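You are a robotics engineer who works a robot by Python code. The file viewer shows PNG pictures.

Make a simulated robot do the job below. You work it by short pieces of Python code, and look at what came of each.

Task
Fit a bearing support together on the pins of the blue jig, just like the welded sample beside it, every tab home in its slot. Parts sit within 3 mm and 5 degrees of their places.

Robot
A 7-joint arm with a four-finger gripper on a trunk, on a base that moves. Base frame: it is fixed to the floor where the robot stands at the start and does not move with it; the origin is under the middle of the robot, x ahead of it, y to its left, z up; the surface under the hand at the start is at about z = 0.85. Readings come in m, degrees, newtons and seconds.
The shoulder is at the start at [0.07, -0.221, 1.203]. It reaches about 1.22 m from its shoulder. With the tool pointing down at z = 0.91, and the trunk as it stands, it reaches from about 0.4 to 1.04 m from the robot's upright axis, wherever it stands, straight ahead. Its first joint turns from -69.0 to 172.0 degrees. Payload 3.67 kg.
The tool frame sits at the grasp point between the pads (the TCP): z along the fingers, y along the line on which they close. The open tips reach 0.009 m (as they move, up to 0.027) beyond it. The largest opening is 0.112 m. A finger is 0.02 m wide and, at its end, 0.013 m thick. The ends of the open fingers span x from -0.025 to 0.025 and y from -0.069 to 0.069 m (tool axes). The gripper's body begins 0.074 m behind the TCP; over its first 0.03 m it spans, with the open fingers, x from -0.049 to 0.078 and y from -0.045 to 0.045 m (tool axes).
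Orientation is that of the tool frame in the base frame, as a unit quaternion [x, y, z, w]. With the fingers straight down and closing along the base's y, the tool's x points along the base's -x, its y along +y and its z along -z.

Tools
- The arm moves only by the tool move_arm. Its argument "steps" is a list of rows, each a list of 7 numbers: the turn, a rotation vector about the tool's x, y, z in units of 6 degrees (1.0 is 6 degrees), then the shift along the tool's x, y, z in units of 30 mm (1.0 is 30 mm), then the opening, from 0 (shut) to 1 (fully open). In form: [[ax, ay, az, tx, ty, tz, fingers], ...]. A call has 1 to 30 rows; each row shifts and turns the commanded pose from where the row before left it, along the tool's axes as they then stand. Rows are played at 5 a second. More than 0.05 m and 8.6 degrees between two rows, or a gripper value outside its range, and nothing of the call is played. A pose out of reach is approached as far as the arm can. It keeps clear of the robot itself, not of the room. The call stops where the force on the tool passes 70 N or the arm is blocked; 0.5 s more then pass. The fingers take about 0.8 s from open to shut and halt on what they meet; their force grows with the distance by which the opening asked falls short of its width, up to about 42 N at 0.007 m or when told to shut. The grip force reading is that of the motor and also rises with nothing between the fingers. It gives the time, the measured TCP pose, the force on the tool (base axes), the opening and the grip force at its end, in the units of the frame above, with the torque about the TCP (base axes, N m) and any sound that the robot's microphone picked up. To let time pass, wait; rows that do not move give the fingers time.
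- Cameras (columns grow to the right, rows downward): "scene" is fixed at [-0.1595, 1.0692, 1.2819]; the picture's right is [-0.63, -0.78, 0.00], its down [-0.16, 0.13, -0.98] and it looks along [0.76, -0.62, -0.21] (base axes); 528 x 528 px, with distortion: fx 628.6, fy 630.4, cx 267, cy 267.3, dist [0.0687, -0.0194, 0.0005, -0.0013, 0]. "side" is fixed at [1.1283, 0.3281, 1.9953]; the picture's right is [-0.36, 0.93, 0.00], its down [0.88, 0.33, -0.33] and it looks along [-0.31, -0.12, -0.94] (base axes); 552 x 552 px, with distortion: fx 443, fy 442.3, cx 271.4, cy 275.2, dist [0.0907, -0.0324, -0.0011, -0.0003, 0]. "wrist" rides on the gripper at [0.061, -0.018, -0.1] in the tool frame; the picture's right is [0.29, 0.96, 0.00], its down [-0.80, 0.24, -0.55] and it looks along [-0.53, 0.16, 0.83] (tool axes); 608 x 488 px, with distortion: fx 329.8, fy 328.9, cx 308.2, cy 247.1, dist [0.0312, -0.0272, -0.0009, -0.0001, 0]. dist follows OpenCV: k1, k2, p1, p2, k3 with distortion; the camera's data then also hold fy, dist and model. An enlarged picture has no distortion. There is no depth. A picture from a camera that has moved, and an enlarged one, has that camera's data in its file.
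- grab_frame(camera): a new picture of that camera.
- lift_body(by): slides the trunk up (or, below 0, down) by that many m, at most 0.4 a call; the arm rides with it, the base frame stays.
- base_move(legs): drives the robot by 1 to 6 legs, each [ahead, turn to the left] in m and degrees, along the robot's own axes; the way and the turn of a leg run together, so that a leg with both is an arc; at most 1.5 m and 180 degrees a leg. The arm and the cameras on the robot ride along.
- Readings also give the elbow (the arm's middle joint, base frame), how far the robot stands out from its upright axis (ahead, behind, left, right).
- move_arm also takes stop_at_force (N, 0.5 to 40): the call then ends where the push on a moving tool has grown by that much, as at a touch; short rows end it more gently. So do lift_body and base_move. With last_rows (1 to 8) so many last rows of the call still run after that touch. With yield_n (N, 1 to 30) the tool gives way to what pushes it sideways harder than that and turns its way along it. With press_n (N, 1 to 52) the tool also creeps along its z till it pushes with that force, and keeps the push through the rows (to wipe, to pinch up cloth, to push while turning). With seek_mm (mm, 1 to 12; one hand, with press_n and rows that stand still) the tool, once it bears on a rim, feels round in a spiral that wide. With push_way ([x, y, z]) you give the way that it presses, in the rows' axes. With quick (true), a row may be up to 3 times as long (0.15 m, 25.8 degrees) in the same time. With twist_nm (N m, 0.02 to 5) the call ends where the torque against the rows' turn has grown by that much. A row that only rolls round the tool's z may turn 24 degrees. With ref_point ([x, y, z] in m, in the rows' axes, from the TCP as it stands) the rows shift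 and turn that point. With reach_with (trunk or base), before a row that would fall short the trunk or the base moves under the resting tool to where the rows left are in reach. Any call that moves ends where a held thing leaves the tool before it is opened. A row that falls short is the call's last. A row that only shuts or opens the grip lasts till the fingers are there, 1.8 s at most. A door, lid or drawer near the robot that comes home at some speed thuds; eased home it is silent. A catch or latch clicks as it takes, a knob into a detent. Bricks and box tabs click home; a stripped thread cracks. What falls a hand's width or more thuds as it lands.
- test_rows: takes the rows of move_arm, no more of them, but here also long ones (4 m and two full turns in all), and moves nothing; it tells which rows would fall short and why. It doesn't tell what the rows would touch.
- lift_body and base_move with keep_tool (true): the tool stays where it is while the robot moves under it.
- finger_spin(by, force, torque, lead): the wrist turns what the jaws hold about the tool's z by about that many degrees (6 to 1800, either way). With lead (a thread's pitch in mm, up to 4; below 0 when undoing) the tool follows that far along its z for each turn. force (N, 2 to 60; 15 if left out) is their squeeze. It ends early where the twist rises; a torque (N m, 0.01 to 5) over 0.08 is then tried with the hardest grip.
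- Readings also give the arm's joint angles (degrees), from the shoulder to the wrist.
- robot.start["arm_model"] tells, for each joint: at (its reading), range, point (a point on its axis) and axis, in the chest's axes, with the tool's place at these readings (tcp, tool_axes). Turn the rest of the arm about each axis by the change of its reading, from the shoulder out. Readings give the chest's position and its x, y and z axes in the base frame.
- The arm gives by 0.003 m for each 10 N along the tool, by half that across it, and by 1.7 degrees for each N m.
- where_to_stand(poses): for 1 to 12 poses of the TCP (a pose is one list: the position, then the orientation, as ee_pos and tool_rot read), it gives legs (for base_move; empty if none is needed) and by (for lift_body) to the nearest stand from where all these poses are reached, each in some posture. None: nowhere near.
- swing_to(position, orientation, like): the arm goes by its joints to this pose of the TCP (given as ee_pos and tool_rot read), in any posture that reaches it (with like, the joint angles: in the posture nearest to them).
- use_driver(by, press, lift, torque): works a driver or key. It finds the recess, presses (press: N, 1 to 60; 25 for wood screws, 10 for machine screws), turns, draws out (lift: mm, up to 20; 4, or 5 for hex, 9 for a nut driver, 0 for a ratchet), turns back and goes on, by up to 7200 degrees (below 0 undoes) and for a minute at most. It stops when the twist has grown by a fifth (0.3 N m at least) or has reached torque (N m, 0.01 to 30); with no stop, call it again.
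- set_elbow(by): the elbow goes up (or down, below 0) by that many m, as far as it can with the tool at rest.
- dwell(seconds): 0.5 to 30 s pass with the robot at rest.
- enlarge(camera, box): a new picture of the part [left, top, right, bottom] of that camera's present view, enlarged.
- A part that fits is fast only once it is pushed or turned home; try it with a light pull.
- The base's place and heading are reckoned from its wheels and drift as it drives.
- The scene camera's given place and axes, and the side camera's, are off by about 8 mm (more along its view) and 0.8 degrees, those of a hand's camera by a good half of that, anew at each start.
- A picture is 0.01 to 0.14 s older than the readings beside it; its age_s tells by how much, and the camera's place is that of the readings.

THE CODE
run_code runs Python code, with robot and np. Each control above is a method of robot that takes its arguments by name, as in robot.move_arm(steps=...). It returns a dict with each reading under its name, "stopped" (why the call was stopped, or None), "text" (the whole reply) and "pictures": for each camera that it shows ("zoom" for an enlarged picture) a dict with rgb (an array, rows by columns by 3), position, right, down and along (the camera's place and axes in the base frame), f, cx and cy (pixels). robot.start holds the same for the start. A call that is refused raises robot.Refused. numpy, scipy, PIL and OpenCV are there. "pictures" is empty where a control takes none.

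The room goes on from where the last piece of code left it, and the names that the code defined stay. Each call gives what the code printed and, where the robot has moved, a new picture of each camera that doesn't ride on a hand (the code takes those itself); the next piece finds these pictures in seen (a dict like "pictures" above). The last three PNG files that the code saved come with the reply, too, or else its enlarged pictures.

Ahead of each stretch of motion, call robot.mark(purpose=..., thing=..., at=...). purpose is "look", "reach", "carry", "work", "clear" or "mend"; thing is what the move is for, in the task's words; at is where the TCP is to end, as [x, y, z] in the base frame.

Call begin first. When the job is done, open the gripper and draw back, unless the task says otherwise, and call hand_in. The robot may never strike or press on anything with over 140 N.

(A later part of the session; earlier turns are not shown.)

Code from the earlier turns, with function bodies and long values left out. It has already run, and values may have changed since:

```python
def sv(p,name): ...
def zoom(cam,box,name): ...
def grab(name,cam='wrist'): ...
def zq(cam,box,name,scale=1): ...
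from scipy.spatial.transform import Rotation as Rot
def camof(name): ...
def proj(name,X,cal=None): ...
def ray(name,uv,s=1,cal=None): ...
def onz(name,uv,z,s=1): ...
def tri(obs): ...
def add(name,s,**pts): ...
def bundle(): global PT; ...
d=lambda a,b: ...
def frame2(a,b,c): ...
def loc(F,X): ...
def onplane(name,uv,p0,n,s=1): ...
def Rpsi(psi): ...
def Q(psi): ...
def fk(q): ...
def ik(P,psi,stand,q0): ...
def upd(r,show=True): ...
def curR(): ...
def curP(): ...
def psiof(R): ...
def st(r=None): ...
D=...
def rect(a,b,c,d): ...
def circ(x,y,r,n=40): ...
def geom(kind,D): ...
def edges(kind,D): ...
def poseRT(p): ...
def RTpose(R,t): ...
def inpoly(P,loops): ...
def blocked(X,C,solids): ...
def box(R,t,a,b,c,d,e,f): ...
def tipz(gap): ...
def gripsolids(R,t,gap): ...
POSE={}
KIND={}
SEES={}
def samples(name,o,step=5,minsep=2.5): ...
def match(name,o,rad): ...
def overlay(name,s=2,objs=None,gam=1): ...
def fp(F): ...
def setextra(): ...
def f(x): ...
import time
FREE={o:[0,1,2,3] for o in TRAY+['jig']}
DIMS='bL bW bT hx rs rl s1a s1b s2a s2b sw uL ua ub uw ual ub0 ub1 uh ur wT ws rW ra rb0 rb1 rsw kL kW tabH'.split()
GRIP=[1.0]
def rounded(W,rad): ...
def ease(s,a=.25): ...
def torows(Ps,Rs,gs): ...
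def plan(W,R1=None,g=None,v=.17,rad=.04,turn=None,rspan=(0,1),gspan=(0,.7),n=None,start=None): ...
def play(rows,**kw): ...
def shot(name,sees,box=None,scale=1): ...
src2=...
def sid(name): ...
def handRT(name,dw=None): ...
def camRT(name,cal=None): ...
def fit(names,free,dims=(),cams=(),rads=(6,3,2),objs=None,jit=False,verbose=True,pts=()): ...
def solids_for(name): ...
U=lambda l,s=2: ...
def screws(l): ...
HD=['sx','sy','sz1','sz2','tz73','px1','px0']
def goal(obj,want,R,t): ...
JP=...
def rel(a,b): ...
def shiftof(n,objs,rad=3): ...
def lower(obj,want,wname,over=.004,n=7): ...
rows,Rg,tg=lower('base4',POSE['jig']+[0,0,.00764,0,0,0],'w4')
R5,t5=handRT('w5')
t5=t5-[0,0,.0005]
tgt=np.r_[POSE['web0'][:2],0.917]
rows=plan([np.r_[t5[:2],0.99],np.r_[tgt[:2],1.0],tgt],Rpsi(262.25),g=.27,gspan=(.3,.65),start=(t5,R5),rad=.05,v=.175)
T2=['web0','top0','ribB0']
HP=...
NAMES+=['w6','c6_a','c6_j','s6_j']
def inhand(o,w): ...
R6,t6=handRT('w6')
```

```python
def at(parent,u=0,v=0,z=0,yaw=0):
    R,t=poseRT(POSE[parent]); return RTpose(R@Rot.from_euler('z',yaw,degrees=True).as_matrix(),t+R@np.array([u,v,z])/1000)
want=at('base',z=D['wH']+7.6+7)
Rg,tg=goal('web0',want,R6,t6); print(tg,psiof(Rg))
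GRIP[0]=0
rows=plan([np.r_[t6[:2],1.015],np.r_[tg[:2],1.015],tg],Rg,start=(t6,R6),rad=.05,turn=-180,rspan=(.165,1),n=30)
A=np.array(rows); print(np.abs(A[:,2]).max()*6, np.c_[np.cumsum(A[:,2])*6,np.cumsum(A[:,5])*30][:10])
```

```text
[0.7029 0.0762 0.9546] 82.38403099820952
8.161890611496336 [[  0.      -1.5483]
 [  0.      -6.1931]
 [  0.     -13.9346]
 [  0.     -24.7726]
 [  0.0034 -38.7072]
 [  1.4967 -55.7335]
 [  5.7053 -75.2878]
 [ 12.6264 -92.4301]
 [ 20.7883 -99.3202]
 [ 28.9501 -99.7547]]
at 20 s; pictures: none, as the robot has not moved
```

```python
tr=robot.test_rows(steps=rows)['text']; print(tr)
assert 'every row' in tr
robot.mark(purpose='reach',thing='web',at=list(t6))
r=play([[0,0,0,0,0,0,.12],[0,0,0,0,0,0,0]])
assert 0.002<r['finger_gap']<0.008
robot.mark(purpose='carry',thing='web',at=list(tg-[0,0,.0146]))
r=play(rows)
POSE['web7']=want.copy();KIND['web7']='web'
S=['web7','base']
shot('w7',S); shot('c7_a',S,[302,222,426,346],2); shot('s7_a',S,[188,186,284,282],2)
```

```text
every row is in reach
t 20.9 pos [0.9248 0.4094 0.9147] psi 262.30 ztilt [ 0.32 -0.02] F [0.7, -0.1, 0.2] T [-0.04, -0.05, 0.0] gap 0.0058 grip 41.6 stop None
   q [105.1, 0.9, 28.2, 44.9, -30.7, -65.3, -33.5]
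   > mean force: [0.01, 0.05, -0.11]
   > joints allow a turn about the tool's z of: [230.0, -140.0]
t 27.2 pos [0.7023 0.0773 0.9557] psi 82.30 ztilt [-0.08  0.09] F [-0.5, -0.4, -4.0] T [0.0, -0.02, 0.03] gap 0.0058 grip 42.1 stop None
   q [141.6, -6.4, -9.1, 116.6, 23.4, -27.8, 101.4]
   > joints allow a turn about the tool's z of: [40.0, -350.0]
at 27 s; pictures: scene, side, w7.png, c7_a.png, s7_a.png
```

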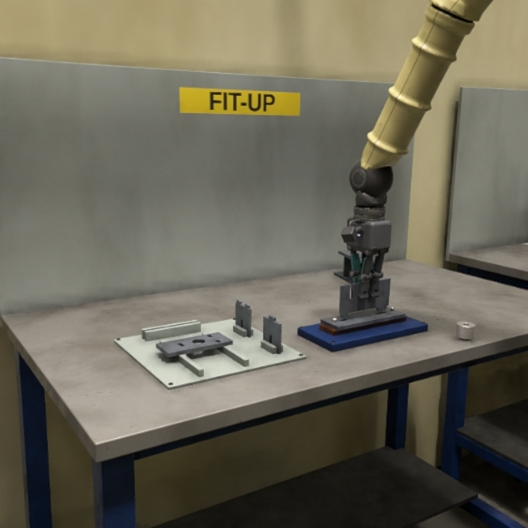

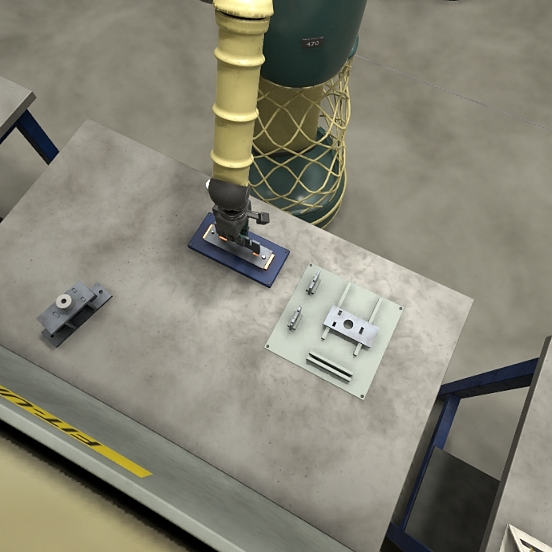

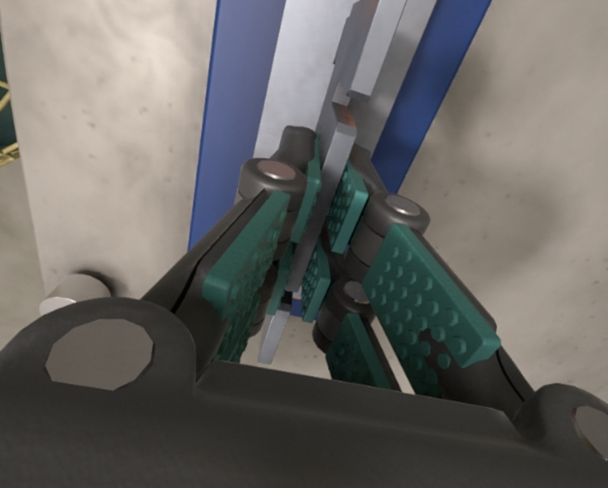

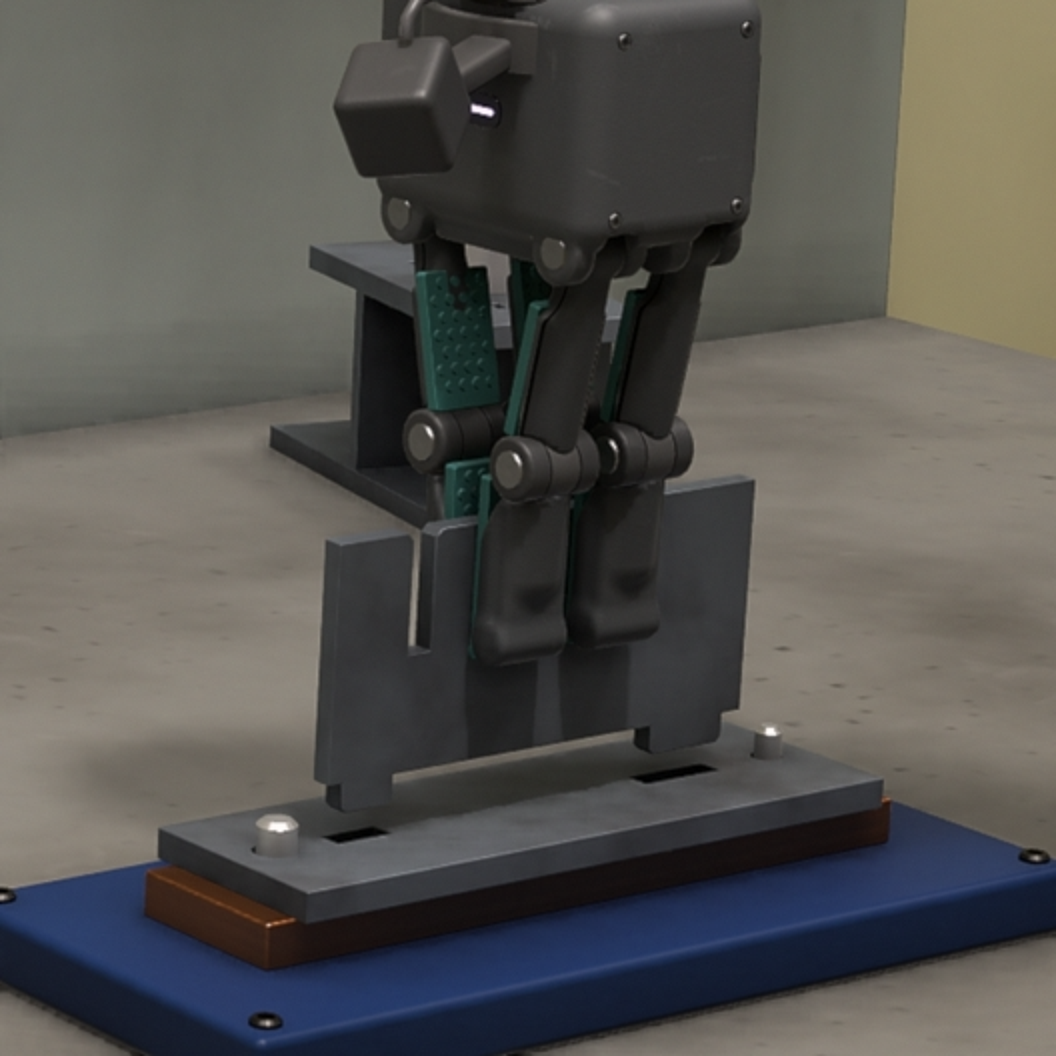

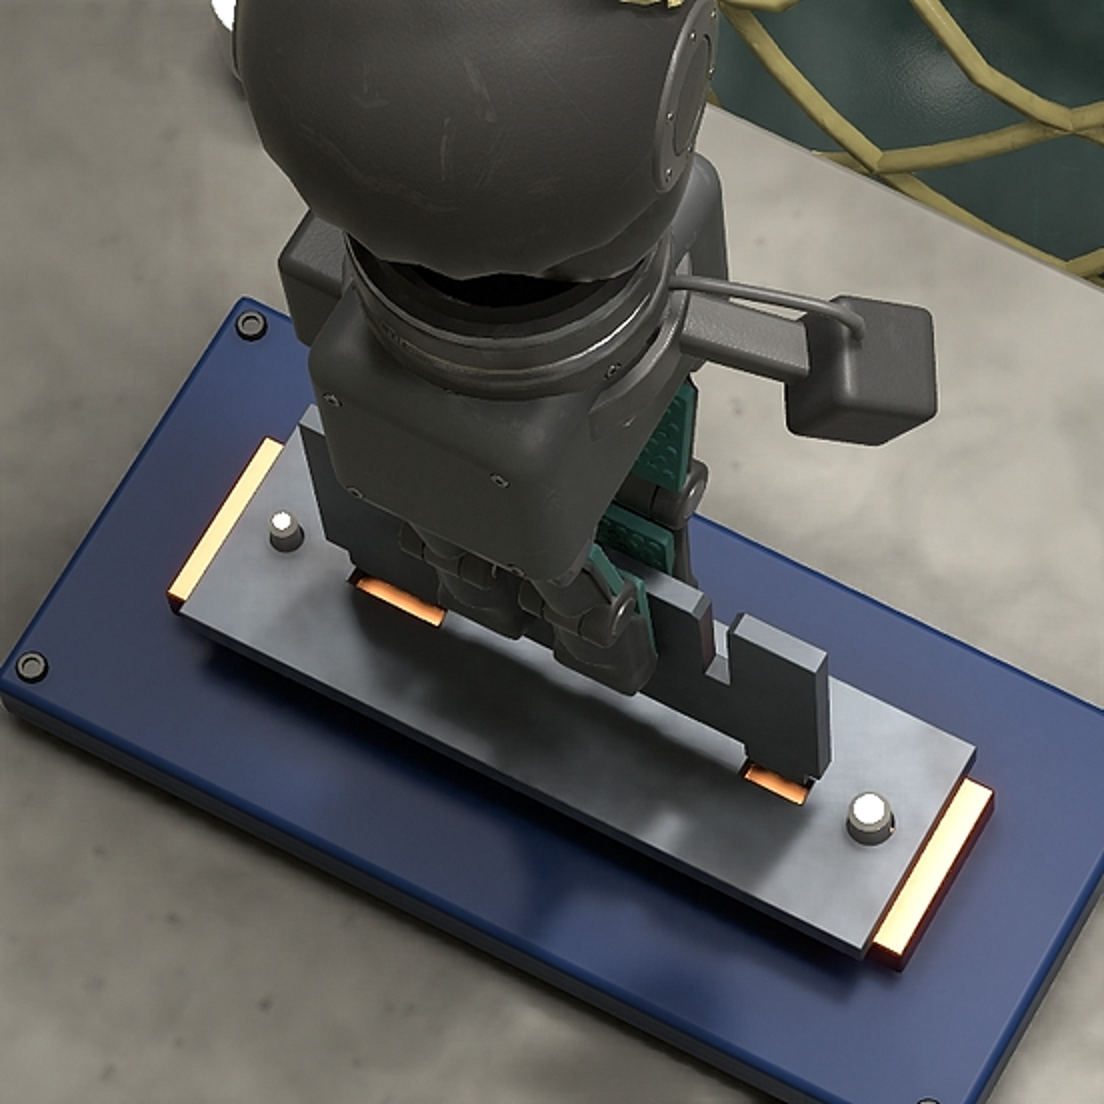

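```python
HP+=[('s7_a','hand',screws([(-1,1,1),(1,1,1),(-1,1,2),(1,1,2)]),U([(333,400),(499,480),(354,492),(516,570)]),.5),
('c7_a','hand',screws([(1,-1,1),(-1,-1,1),(1,-1,2),(-1,-1,2)]),U([(625,41),(747,28),(615,220),(737,205)]),.5)]
shot('c7_b',S,[320,262,408,350]); shot('w7_b',S,[235,0,460,180])
fit(['c7_a','c7_b','s7_a'],{'web7':range(6)},objs=['web7'],rads=(6,3,2)); print(rel('web7','base'))
fit([],{},rads=(2,),jit=True,pts=HP[-2:])
fit(['c7_a','c7_b','s7_a','w7','w7_b'],{'web7':range(6)},rads=(4,3,2),jit=True,pts=HP[-2:]); print(rel('web7','base'))
def relpts(a,b,P):
    Ra,ta=poseRT(POSE[a]);Rb,tb=poseRT(POSE[b]); return ((np.array(P)/1000@Ra.T+ta-tb)@Rb*1000).round(2)
print(relpts('web7','base',[(-48,0,-67),(54,0,-67)]),inhand('web7','w7'))
for n in['c7_b','s7_a','w7_b']: print(n,[shiftof(n,[o]) for o in SEES[n]]); overlay(n,gam=.7)
```

```text
c7_a/web7 n148 0.13; c7_b/web7 n212 0.17; s7_a/web7 n76 0.27
web7 [ 0.7014  0.0776  0.9623 82.2717 -0.6542  0.0566]
[ 0.9   1.9  75.04 -0.02 -0.65  0.06]
s7_a/hand n8 0.31; c7_a/hand n8 0.27
stop 7 [ 0.02 -0.05 -0.07] [-0.07  0.11  0.69]
c7_a/web7 n148 0.15; c7_a/base n252 0.42; c7_b/web7 n211 0.27; c7_b/base n353 0.47; s7_a/web7 n74 0.91; s7_a/base n293 0.24; w7/web7 n76 0.54; w7/base n56 0.52; w7_b/web7 n136 0.39; w7_b/base n91 0.38; s7_a/hand n8 0.50; c7_a/hand n8 0.51
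web7 [ 0.7017  0.0773  0.9622 82.2597 -0.5096  0.0309]
stop 7 [ 0.44 -0.01 -0.07] [-0.03 -0.93  0.89]
[ 0.7   1.57 74.97 -0.04 -0.51  0.03]
[[-47.34   1.01   7.99]
 [ 54.66   0.94   7.94]] (array([-1.14, -0.93, -8.65]), array([[ 57.3 ,  -0.02,   0.03],
       [ -0.02, -57.29,  -1.04],
       [  0.03,   1.04, -57.29]]))
c7_b [array([0.09, 0.08]), array([-0.18, -0.03])]
s7_a [array([ 0.51, -0.63]), array([-0.02, -0.1 ])]
w7_b [array([ 1.39, -3.22]), array([ 3.52, -8.94])]
at 27 s; pictures: c7_b_o.png, s7_a_o.png, w7_b_o.png
```

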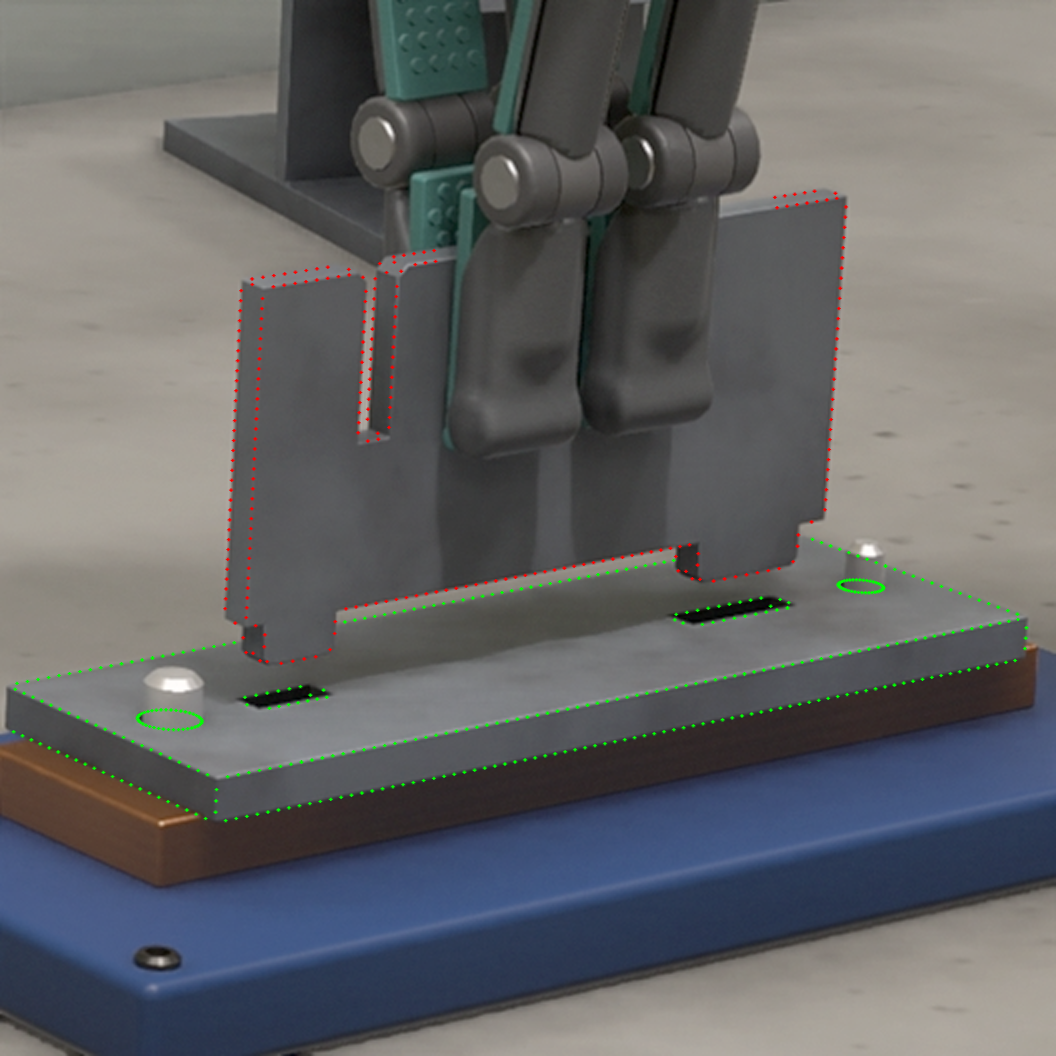

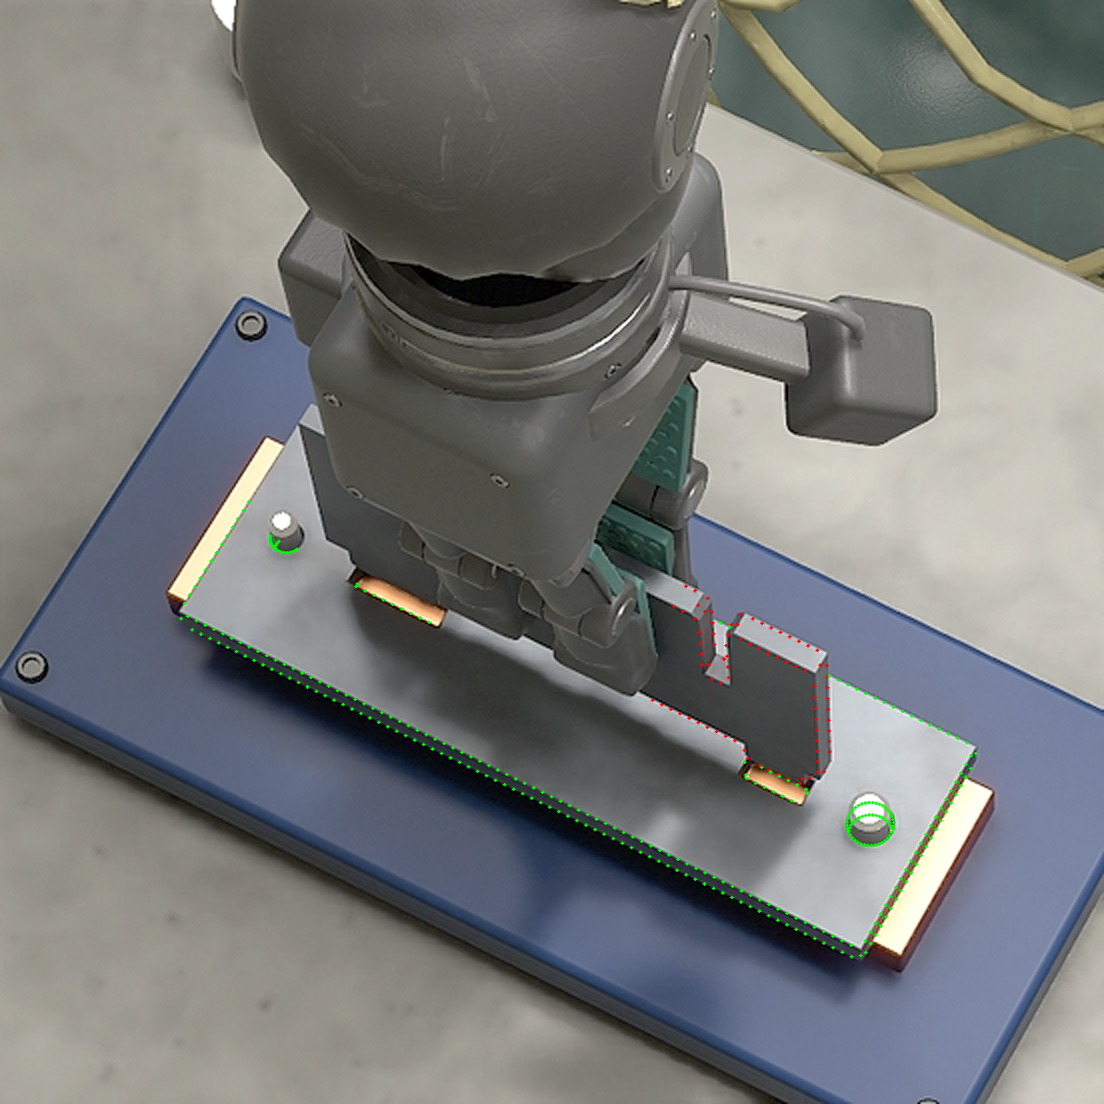

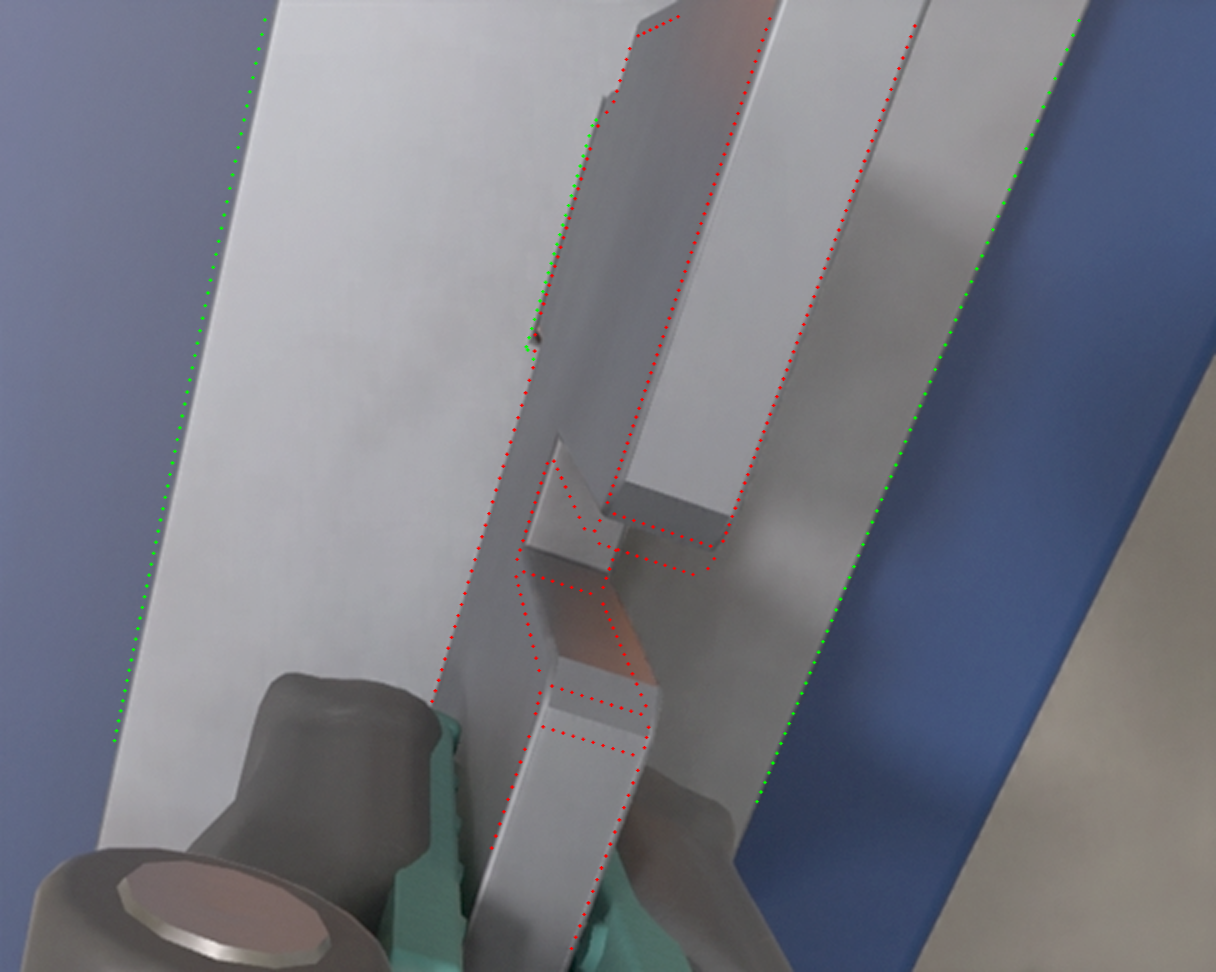

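```python
D.update(oxp=0,oxm=0,oy=0,oz=0)
def screws(l): return lambda d:[(a*d['sx']+(d['oxp'] if b>0 else d['oxm']),b*d['sy']+d['oy'],d['sz%d'%c]+b*d['oz']) for a,b,c in l]
HP=[(n,o,screws(fn.__closure__[0].cell_contents) if fn.__closure__ else fn,uv,sg) for n,o,fn,uv,sg in HP]
HD+=['oxp','oxm','oy','oz']
TMP=[('w7_b','web7',lambda d:[(d['ub']+d['ws']+1.6,d['wT'],0),(d['ub']+d['ws']+1.6,-d['wT'],0),(d['ub']-d['ws']-1.6,d['wT'],0),(d['ub']-d['ws']-1.6,-d['wT'],0),(d['ub']-d['ws'],d['wT'],-d['wd']),(d['ub']+d['ws'],d['wT'],-d['wd'])],U([(624,480),(735,516),(546,704),(652,739),(525,544),(558,437)]),.5),('w7_b','base',lambda d:[(d['s2a'],d['sw'],0)],U([(530,343)]),.5)]
fit(['c7_a','c7_b','s7_a'],{'web7':range(6)},objs=['web7'],rads=(3,2),verbose=False)
fit([],{},rads=(2,),jit=True,pts=TMP)
fit(['c7_a','c7_b','s7_a','w7','w7_b'],{'web7':range(6)},rads=(5,3,2),jit=True); print(rel('web7','base'),inhand('web7','w7'))
NAMES+=['c7_a','c7_b','s7_a','w7','w7_b']; FREE['web7']=range(6)
fit(NAMES,FREE,DIMS+HD+['pH','wH','wd','rsd'],['side','scene','wrist'],rads=(2.5,2),jit=True,pts=HP+JP); setextra()
print(rel('web7','base'),relpts('web7','base',[(-48,0,-67),(54,0,-67)]),inhand('web7','w7'),inhand('web0','w6'))
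overlay('w7_b',gam=.7)
```

```text
Traceback (most recent call last):
  File "code28", line 8, in <module>
    fit([],{},rads=(2,),jit=True,pts=TMP)
    ~~~^^^^^^^^^^^^^^^^^^^^^^^^^^^^^^^^^^
ValueError: need at least one array to stack
at 27 s; pictures: none, as the robot has not moved
```

```python
src2=src2.replace("[.001]*3+[.0003]*3","[.0025]*3+[.0006]*3").replace("if p[1]=='hand'}","if p[1]=='hand' or p[0][0]=='w'}"); exec(src2)
fit([],{},rads=(2,),jit=True,pts=TMP)
fit(['c7_a','c7_b','s7_a','w7','w7_b'],{'web7':range(6)},rads=(5,3,2),jit=True); print(rel('web7','base'),inhand('web7','w7'))
NAMES+=['c7_a','c7_b','s7_a','w7','w7_b']; FREE['web7']=range(6)
t0=time.time()
fit(NAMES,FREE,DIMS+HD+['pH','wH','wd','rsd'],['side','scene','wrist'],rads=(2.5,2),jit=True,pts=HP+JP); setextra()
print(rel('web7','base'),relpts('web7','base',[(-48,0,-67),(54,0,-67)]),inhand('web7','w7'),inhand('web0','w6'),time.time()-t0)
overlay('w7_b',gam=.7)
```

```text
w7_b/web7 n12 2.71; w7_b/base n2 0.18
stop 7 [ 0.22  0.11 -0.13] [-1.22 -1.26  1.87]
c7_a/web7 n148 0.17; c7_a/base n252 0.42; c7_b/web7 n212 0.19; c7_b/base n353 0.47; s7_a/web7 n75 0.49; s7_a/base n293 0.24; w7/web7 n94 0.56; w7/base n54 0.44; w7_b/web7 n265 0.67; w7_b/base n150 0.29
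web7 [ 0.7014  0.0776  0.9623 82.3073 -0.5391  0.0696]
stop 7 [ 0.22  0.03 -0.12] [-0.88 -1.63 -0.8 ]
[ 0.98  1.93 75.06  0.01 -0.54  0.07] (array([-0.  , -0.53, -7.06]), array([[ 57.3 ,  -0.02,   0.11],
       [ -0.02, -57.29,  -0.85],
       [  0.11,   0.85, -57.29]]))
s_plates/base0 n470 0.50; s_plates/top0 n311 0.32; s_plates/ribA0 n25 0.57; c_plates/base0 n379 0.30; c_plates/top0 n260 0.23; c_plates/web0 n148 0.31; c_plates/ribA0 n52 0.35; c_plates/ribB0 n107 0.39; s_web/top0 n61 0.48; s_web/web0 n223 0.48; c_web/base0 n58 0.53; c_web/top0 n288 0.23; c_web/web0 n362 0.40; s_ribs/base0 n127 0.65; s_ribs/top0 n65 0.25; s_ribs/ribA0 n107 0.52; s_ribs/ribB0 n108 0.52; c_ribs/base0 n289 0.62; c_ribs/top0 n86 0.47; c_ribs/ribA0 n165 0.40; c_ribs/ribB0 n178 0.58; s_jig2/jig n172 0.31; c_jig/jig n134 0.50; w1_tray/base0 n311 0.34; w1_tray/top0 n254 0.28; w2/base0 n176 0.45; w2/top0 n77 0.22; w2_a/base0 n218 0.51; w2_a/top0 n14 0.22; w3/base3 n191 0.65; w3/top0 n57 0.89; c3_a/base3 n289 0.38; c3_a/top0 n106 0.22; c3_a/web0 n40 0.56; c3_a/ribA0 n63 0.29; c3_a/ribB0 n21 0.30; s3_a/base3 n247 0.48; s3_a/top0 n271 0.57; s3_a/ribA0 n22 0.26; w4/base4 n176 0.56; c4_a/base4 n219 0.33; c4_a/jig n130 0.52; s4_a/base4 n228 0.26; w6/web0 n174 0.67; w6/top0 n136 0.40; c6_a/web0 n155 0.31; c6_a/top0 n182 0.21; c6_j/base n324 0.46; c6_j/jig n35 0.34; s6_j/base n413 0.35; c7_a/web7 n150 0.17; c7_a/base n252 0.42; c7_b/web7 n216 0.28; c7_b/base n357 0.47; s7_a/web7 n78 0.31; s7_a/base n268 0.28; w7/web7 n94 0.52; w7/base n53 0.50; w7_b/web7 n258 0.36; w7_b/base n131 0.18; s2_grip/hand n8 0.31; c2_grip/hand n4 0.09; c2_grip/hand n6 1.27; w2_a/hand n16 0.94; s3_a/hand n8 0.35; c3_a/hand n8 0.32; s4_a/hand n8 0.38; c4_a/hand n8 0.35; s5_a/hand n6 0.36; c5_a/hand n8 0.41; s6_a/hand n8 0.60; c6_a/hand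 n8 0.39; s7_a/hand n8 0.43; c7_a/hand n8 0.27; s_jig2/jig n4 0.38; c_jig/jig n4 0.56
base0 [ 0.725   0.4328  0.8768 82.2785  0.      0.    ]
top0 [  0.8094   0.4291   0.8765 -97.6742   0.       0.    ]
web0 [  0.9242   0.4087   0.9213 -97.6516   0.1033   0.    ]
ribA0 [ 0.7337  0.3036  0.9146 -7.8049  0.1074  0.    ]
ribB0 [ 0.8426  0.2889  0.9142 -7.9625  0.0072  0.    ]
jig [ 0.703   0.0761  0.8783 82.3496  0.      0.    ]
base3 [ 0.7241  0.4335  0.877  82.3565 -0.0427  0.0042]
base4 [ 0.7028  0.0755  0.91   82.4362 -0.2774 -0.1085]
base [ 0.7034  0.0764  0.8867 82.3287  0.      0.    ]
web7 [ 0.7018  0.0775  0.9616 82.2708 -0.507   0.0897]
{'bL': 91.58, 'bW': 28.79, 'bT': 7.59, 'hx': 78.76, 'rs': 4.0, 'rl': 5.43, 's1a': -60.35, 's1b': -35.19, 's2a': 45.36, 's2b': 62.17, 'sw': 3.41, 'uL': 65.71, 'ua': -27.95, 'ub': 39.93, 'uw': 3.61, 'ual': 9.53, 'ub0': 10.35, 'ub1': 23.36, 'uh': 8.02, 'ur': 12.39, 'wT': 2.77, 'ws': 3.39, 'rW': 28.02, 'ra': 9.05, 'rb0': 10.93, 'rb1': 23.04, 'rsw': 3.3, 'kL': 99.68, 'kW': 23.28, 'tabH': 7.66, 'sx': 18.98, 'sy': 40.41, 'sz1': -128.39, 'sz2': -86.54, 'tz73': 21.77, 'px1': 24.55, 'px0': 5.14, 'oxp': 0.42, 'oxm': 0.65, 'oy': 0.4, 'oz': -0.17, 'pH': 16.56, 'wH': 59.41, 'wd': 29.89, 'rsd': 29.49}
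side [0.3664 0.4652 0.1419] [7.3151 1.7017 2.6935]
scene [-0.9167  0.6039 -0.832 ] [ 1.8831 -5.4956 23.7622]
wrist [-0.0585  0.473   0.3363] [-1.0375  3.223   6.408 ]
stop 1 [-0.05 -0.14  0.01] [-0.72 -0.19 -0.13]
stop 2 [-0.26  0.04 -0.01] [-0.5   0.03 -0.4 ]
stop 3 [ 0.27 -0.09  0.  ] [-0.03 -0.09 -0.36]
stop 4 [-0.22  0.08 -0.01] [-0.59  0.1   0.02]
stop 5 [-0.14 -0.   -0.04] [-0.07 -0.42  0.32]
stop 6 [-0.26  0.09 -0.07] [0.38 0.22 0.06]
stop 7 [ 0.28 -0.2  -0.12] [-1.01 -0.81  0.51]
[ 0.83  1.75 74.93 -0.06 -0.51  0.09] [[-47.28   1.2    8.01]
 [ 54.72   1.1    7.85]] (array([-0.01, -0.91, -7.65]), array([[ 57.3 ,   0.02,  -0.09],
       [  0.02, -57.29,  -0.88],
       [ -0.09,   0.88, -57.29]])) (array([ 0.57,  0.23, -6.07]), array([[ 57.3 ,   0.01,   0.21],
       [  0.01, -57.3 ,  -0.04],
       [  0.21,   0.04, -57.3 ]])) 16.458117485046387
at 27 s; pictures: w7_b_o.png
```

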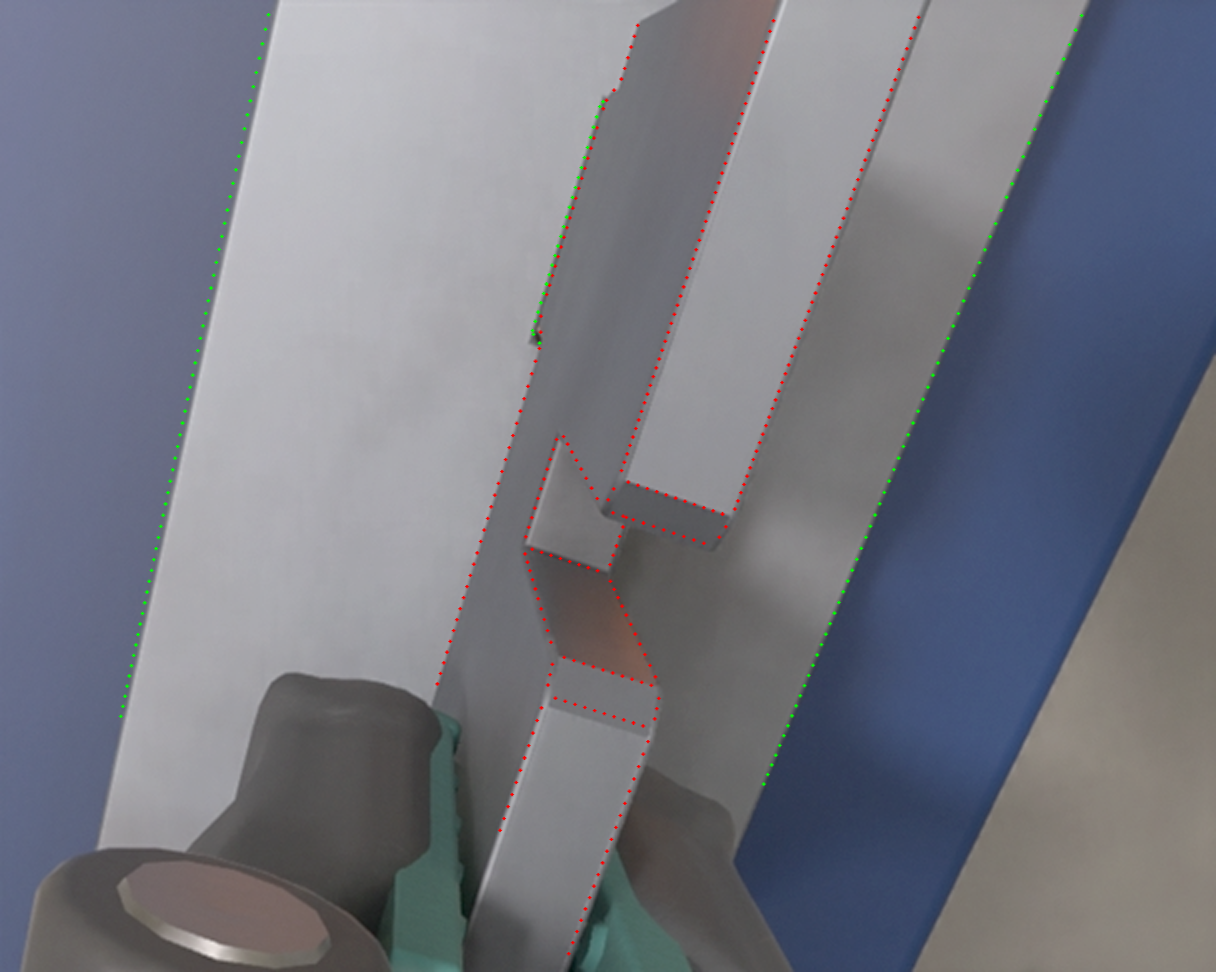

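```python
rows,Rg,tg=lower('web7',at('base',z=D['wH']),'w7',over=.0022,n=7)
rows[0][5]-=.04; rows[3][5]+=.02; rows[4][5]+=.02
print(np.array(rows).round(3),tg)
robot.mark(purpose='carry',thing='web',at=list(tg))
r=play(rows,stop_at_force=12)
POSE['web8']=at('base',z=D['wH']);KIND['web8']='web';S=['web8','base']
shot('w8',S); shot('c8_a',S,[302,226,426,350],2); shot('s8_a',S,[188,186,284,282],2)
fit(['c8_a','s8_a'],{'web8':range(6)},objs=['web8'],rads=(6,3,2)); print(rel('web8','base'))
```

```text
[[ 0.084  0.015 -0.01  -0.027  0.057  0.044  0.   ]
 [ 0.     0.     0.     0.     0.001  0.084  0.   ]
 [ 0.     0.     0.     0.     0.001  0.084  0.   ]
 [ 0.     0.     0.     0.     0.001  0.104  0.   ]
 [ 0.     0.     0.     0.     0.001  0.104  0.   ]
 [ 0.     0.     0.     0.     0.001  0.084  0.   ]
 [ 0.     0.     0.     0.     0.001  0.084  0.   ]] [0.7042 0.0763 0.9384]
t 29.0 pos [0.7022 0.0777 0.9399] psi 82.38 ztilt [-0.4   0.11] F [0.7, 0.1, 2.9] T [0.32, -0.04, 0.22] gap 0.0058 grip 41.6 stop None
   q [140.0, -5.8, -9.0, 116.2, 23.7, -26.8, 100.9]
   > joints allow a turn about the tool's z of: [50.0, -350.0]
c8_a/web8 n143 0.20; s8_a/web8 n73 0.27
web8 [ 0.7028  0.0768  0.9464 82.2513 -0.2288 -0.0706]
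[ 0.34  0.65 59.76 -0.08 -0.23 -0.07]
at 29 s; pictures: scene, side, w8.png, c8_a.png, s8_a.png
```

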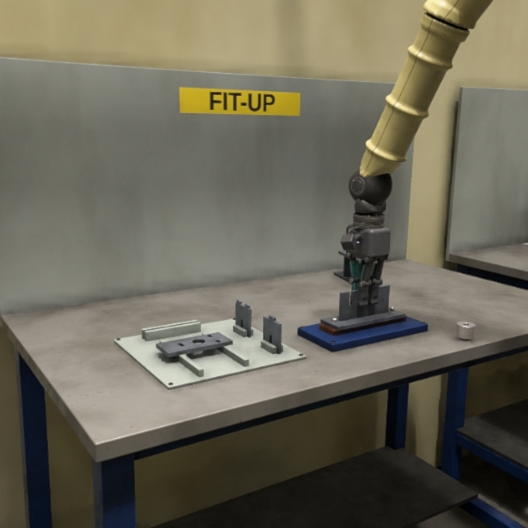

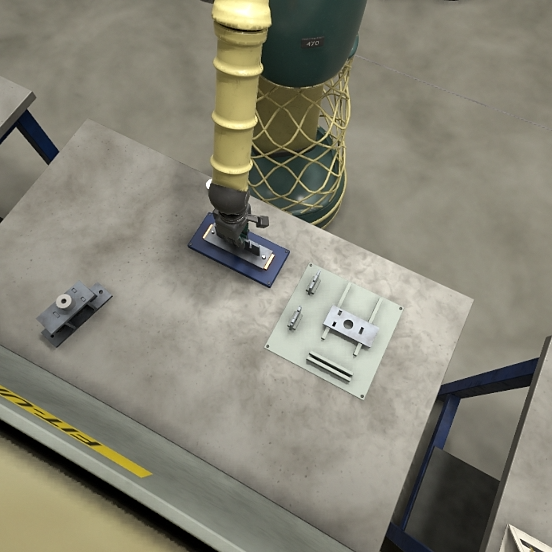

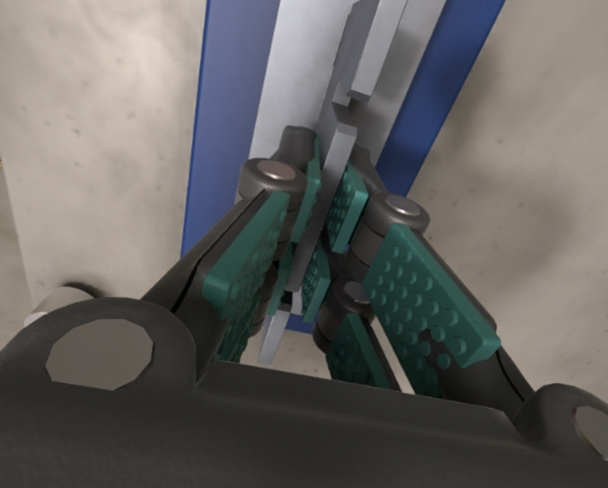

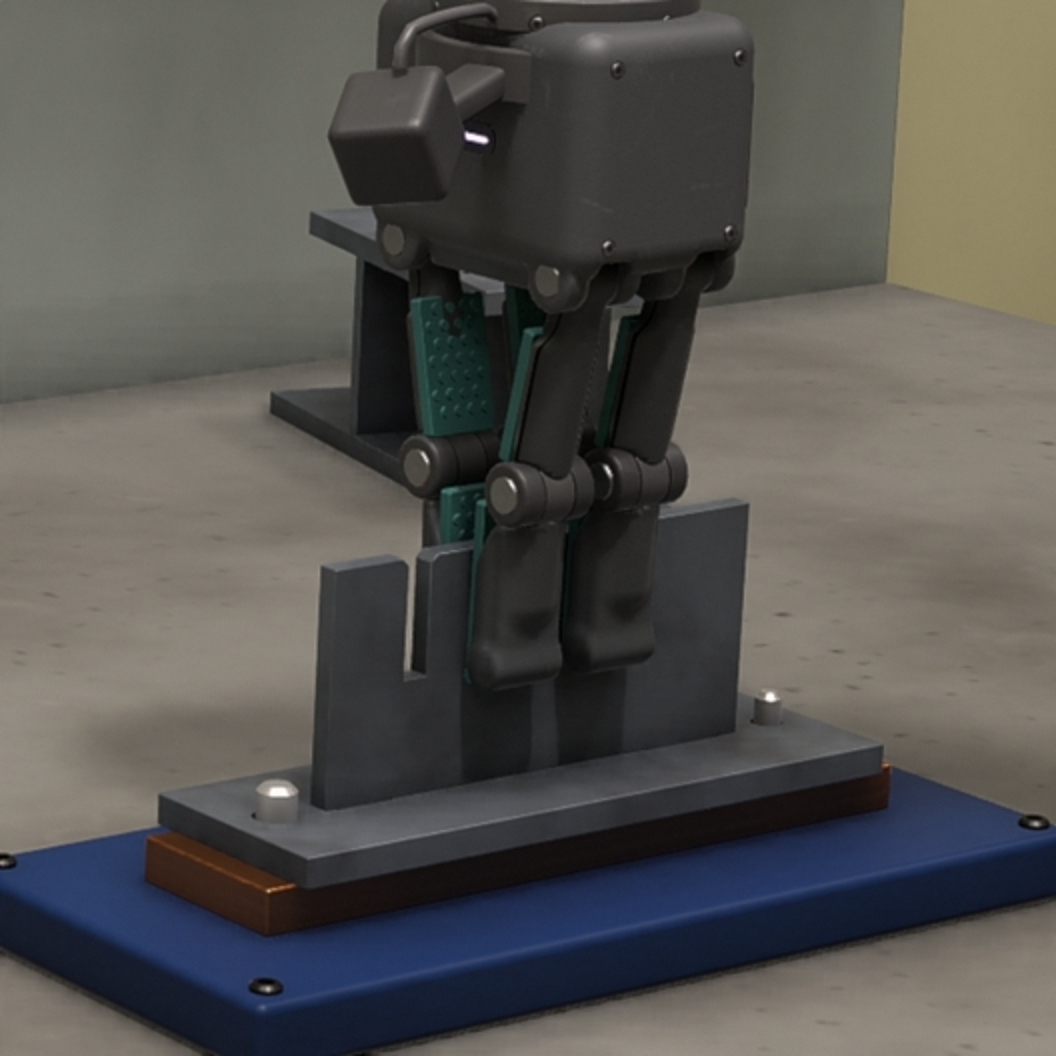

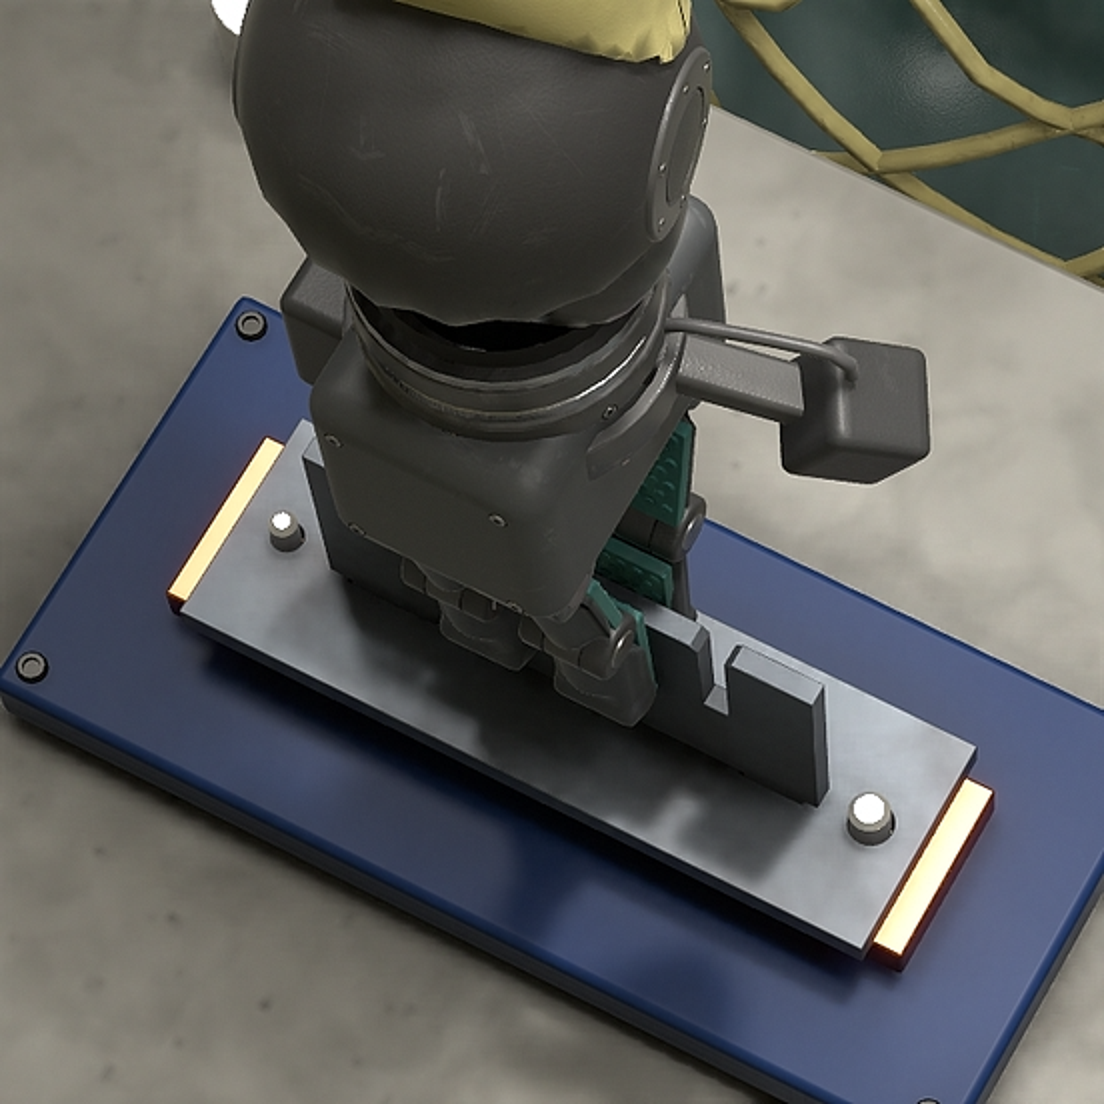

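```python
HP+=[('s8_a','hand',screws([(-1,1,1),(1,1,1),(-1,1,2),(1,1,2)]),U([(333,440),(498,520),(355,528),(515,607)]),.5),
('c8_a','hand',screws([(1,-1,1),(-1,-1,1),(1,-1,2),(-1,-1,2)]),U([(618,69),(740,56),(608,247),(730,232)]),.5)]
fit([],{},rads=(2,),jit=True,pts=HP[-2:])
R8,t8=handRT('c8_a'); print(t8,handRT('w8')[1])
robot.mark(purpose='clear',thing='web',at=list(t8+[0,0,.05]))
r=play([[0,0,0,0,0,0,.27]])
tgt=np.r_[POSE['ribA0'][:2],0.925]
rows=plan([np.r_[t8[:2],1.015],np.r_[tgt[:2],1.0],tgt],Rpsi(172.2),start=(t8,R8),rad=.04,rspan=(.25,.88),n=20)
tr=robot.test_rows(steps=rows)['text']; print(tr); A=np.array(rows); print(np.c_[np.cumsum(A[:,2])*6,np.cumsum(A[:,5])*30].round(0).T)
assert 'every row' in tr
robot.mark(purpose='reach',thing='one-tab rib',at=list(tgt))
r=play(rows); print(tgt)
S=['ribA0','ribB0','top0']
shot('w9',S); shot('c9_a',S,[208,232,334,358],2); shot('s9_a',S,[272,232,364,324],2)
```

```text
s8_a/hand n8 0.11; c8_a/hand n8 0.09
stop 8 [0.1  0.1  0.01] [-1.41  0.91 -0.29]
[0.7029 0.0762 0.9402] [0.7056 0.0758 0.9399]
t 30.4 pos [0.7028 0.0761 0.9409] psi 82.46 ztilt [-0.47  0.19] F [0.3, 0.5, -0.1] T [-0.02, -0.03, -0.02] gap 0.03 grip 0.1 stop None
   q [140.0, -5.7, -9.0, 116.1, 23.7, -26.9, 100.8]
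   > mean force: [0.16, -0.4, -0.81]
   > joints allow a turn about the tool's z of: [50.0, -350.0]
every row is in reach
[[  0.   0.   0.   0.   0.  -3. -10. -18. -26. -34. -42. -51. -59. -67. -75. -83. -89. -90. -90. -90.]
 [ -2.  -9. -21. -37. -57. -71. -72. -70. -69. -67. -66. -64. -63. -58. -43. -22.  -6.   6.  13.  15.]]
t 34.6 pos [0.7357 0.3028 0.9247] psi 172.09 ztilt [ 0.1  -0.24] F [-0.5, 0.6, 0.7] T [0.06, -0.01, -0.02] gap 0.03 grip 0.0 stop None
   q [130.3, -6.0, 10.2, 93.7, -6.9, -36.7, 52.5]
   > joints allow a turn about the tool's z of: [70.0, -260.0]
[0.7337 0.3036 0.925 ]
at 35 s; pictures: scene, side, w9.png, c9_a.png, s9_a.png
```

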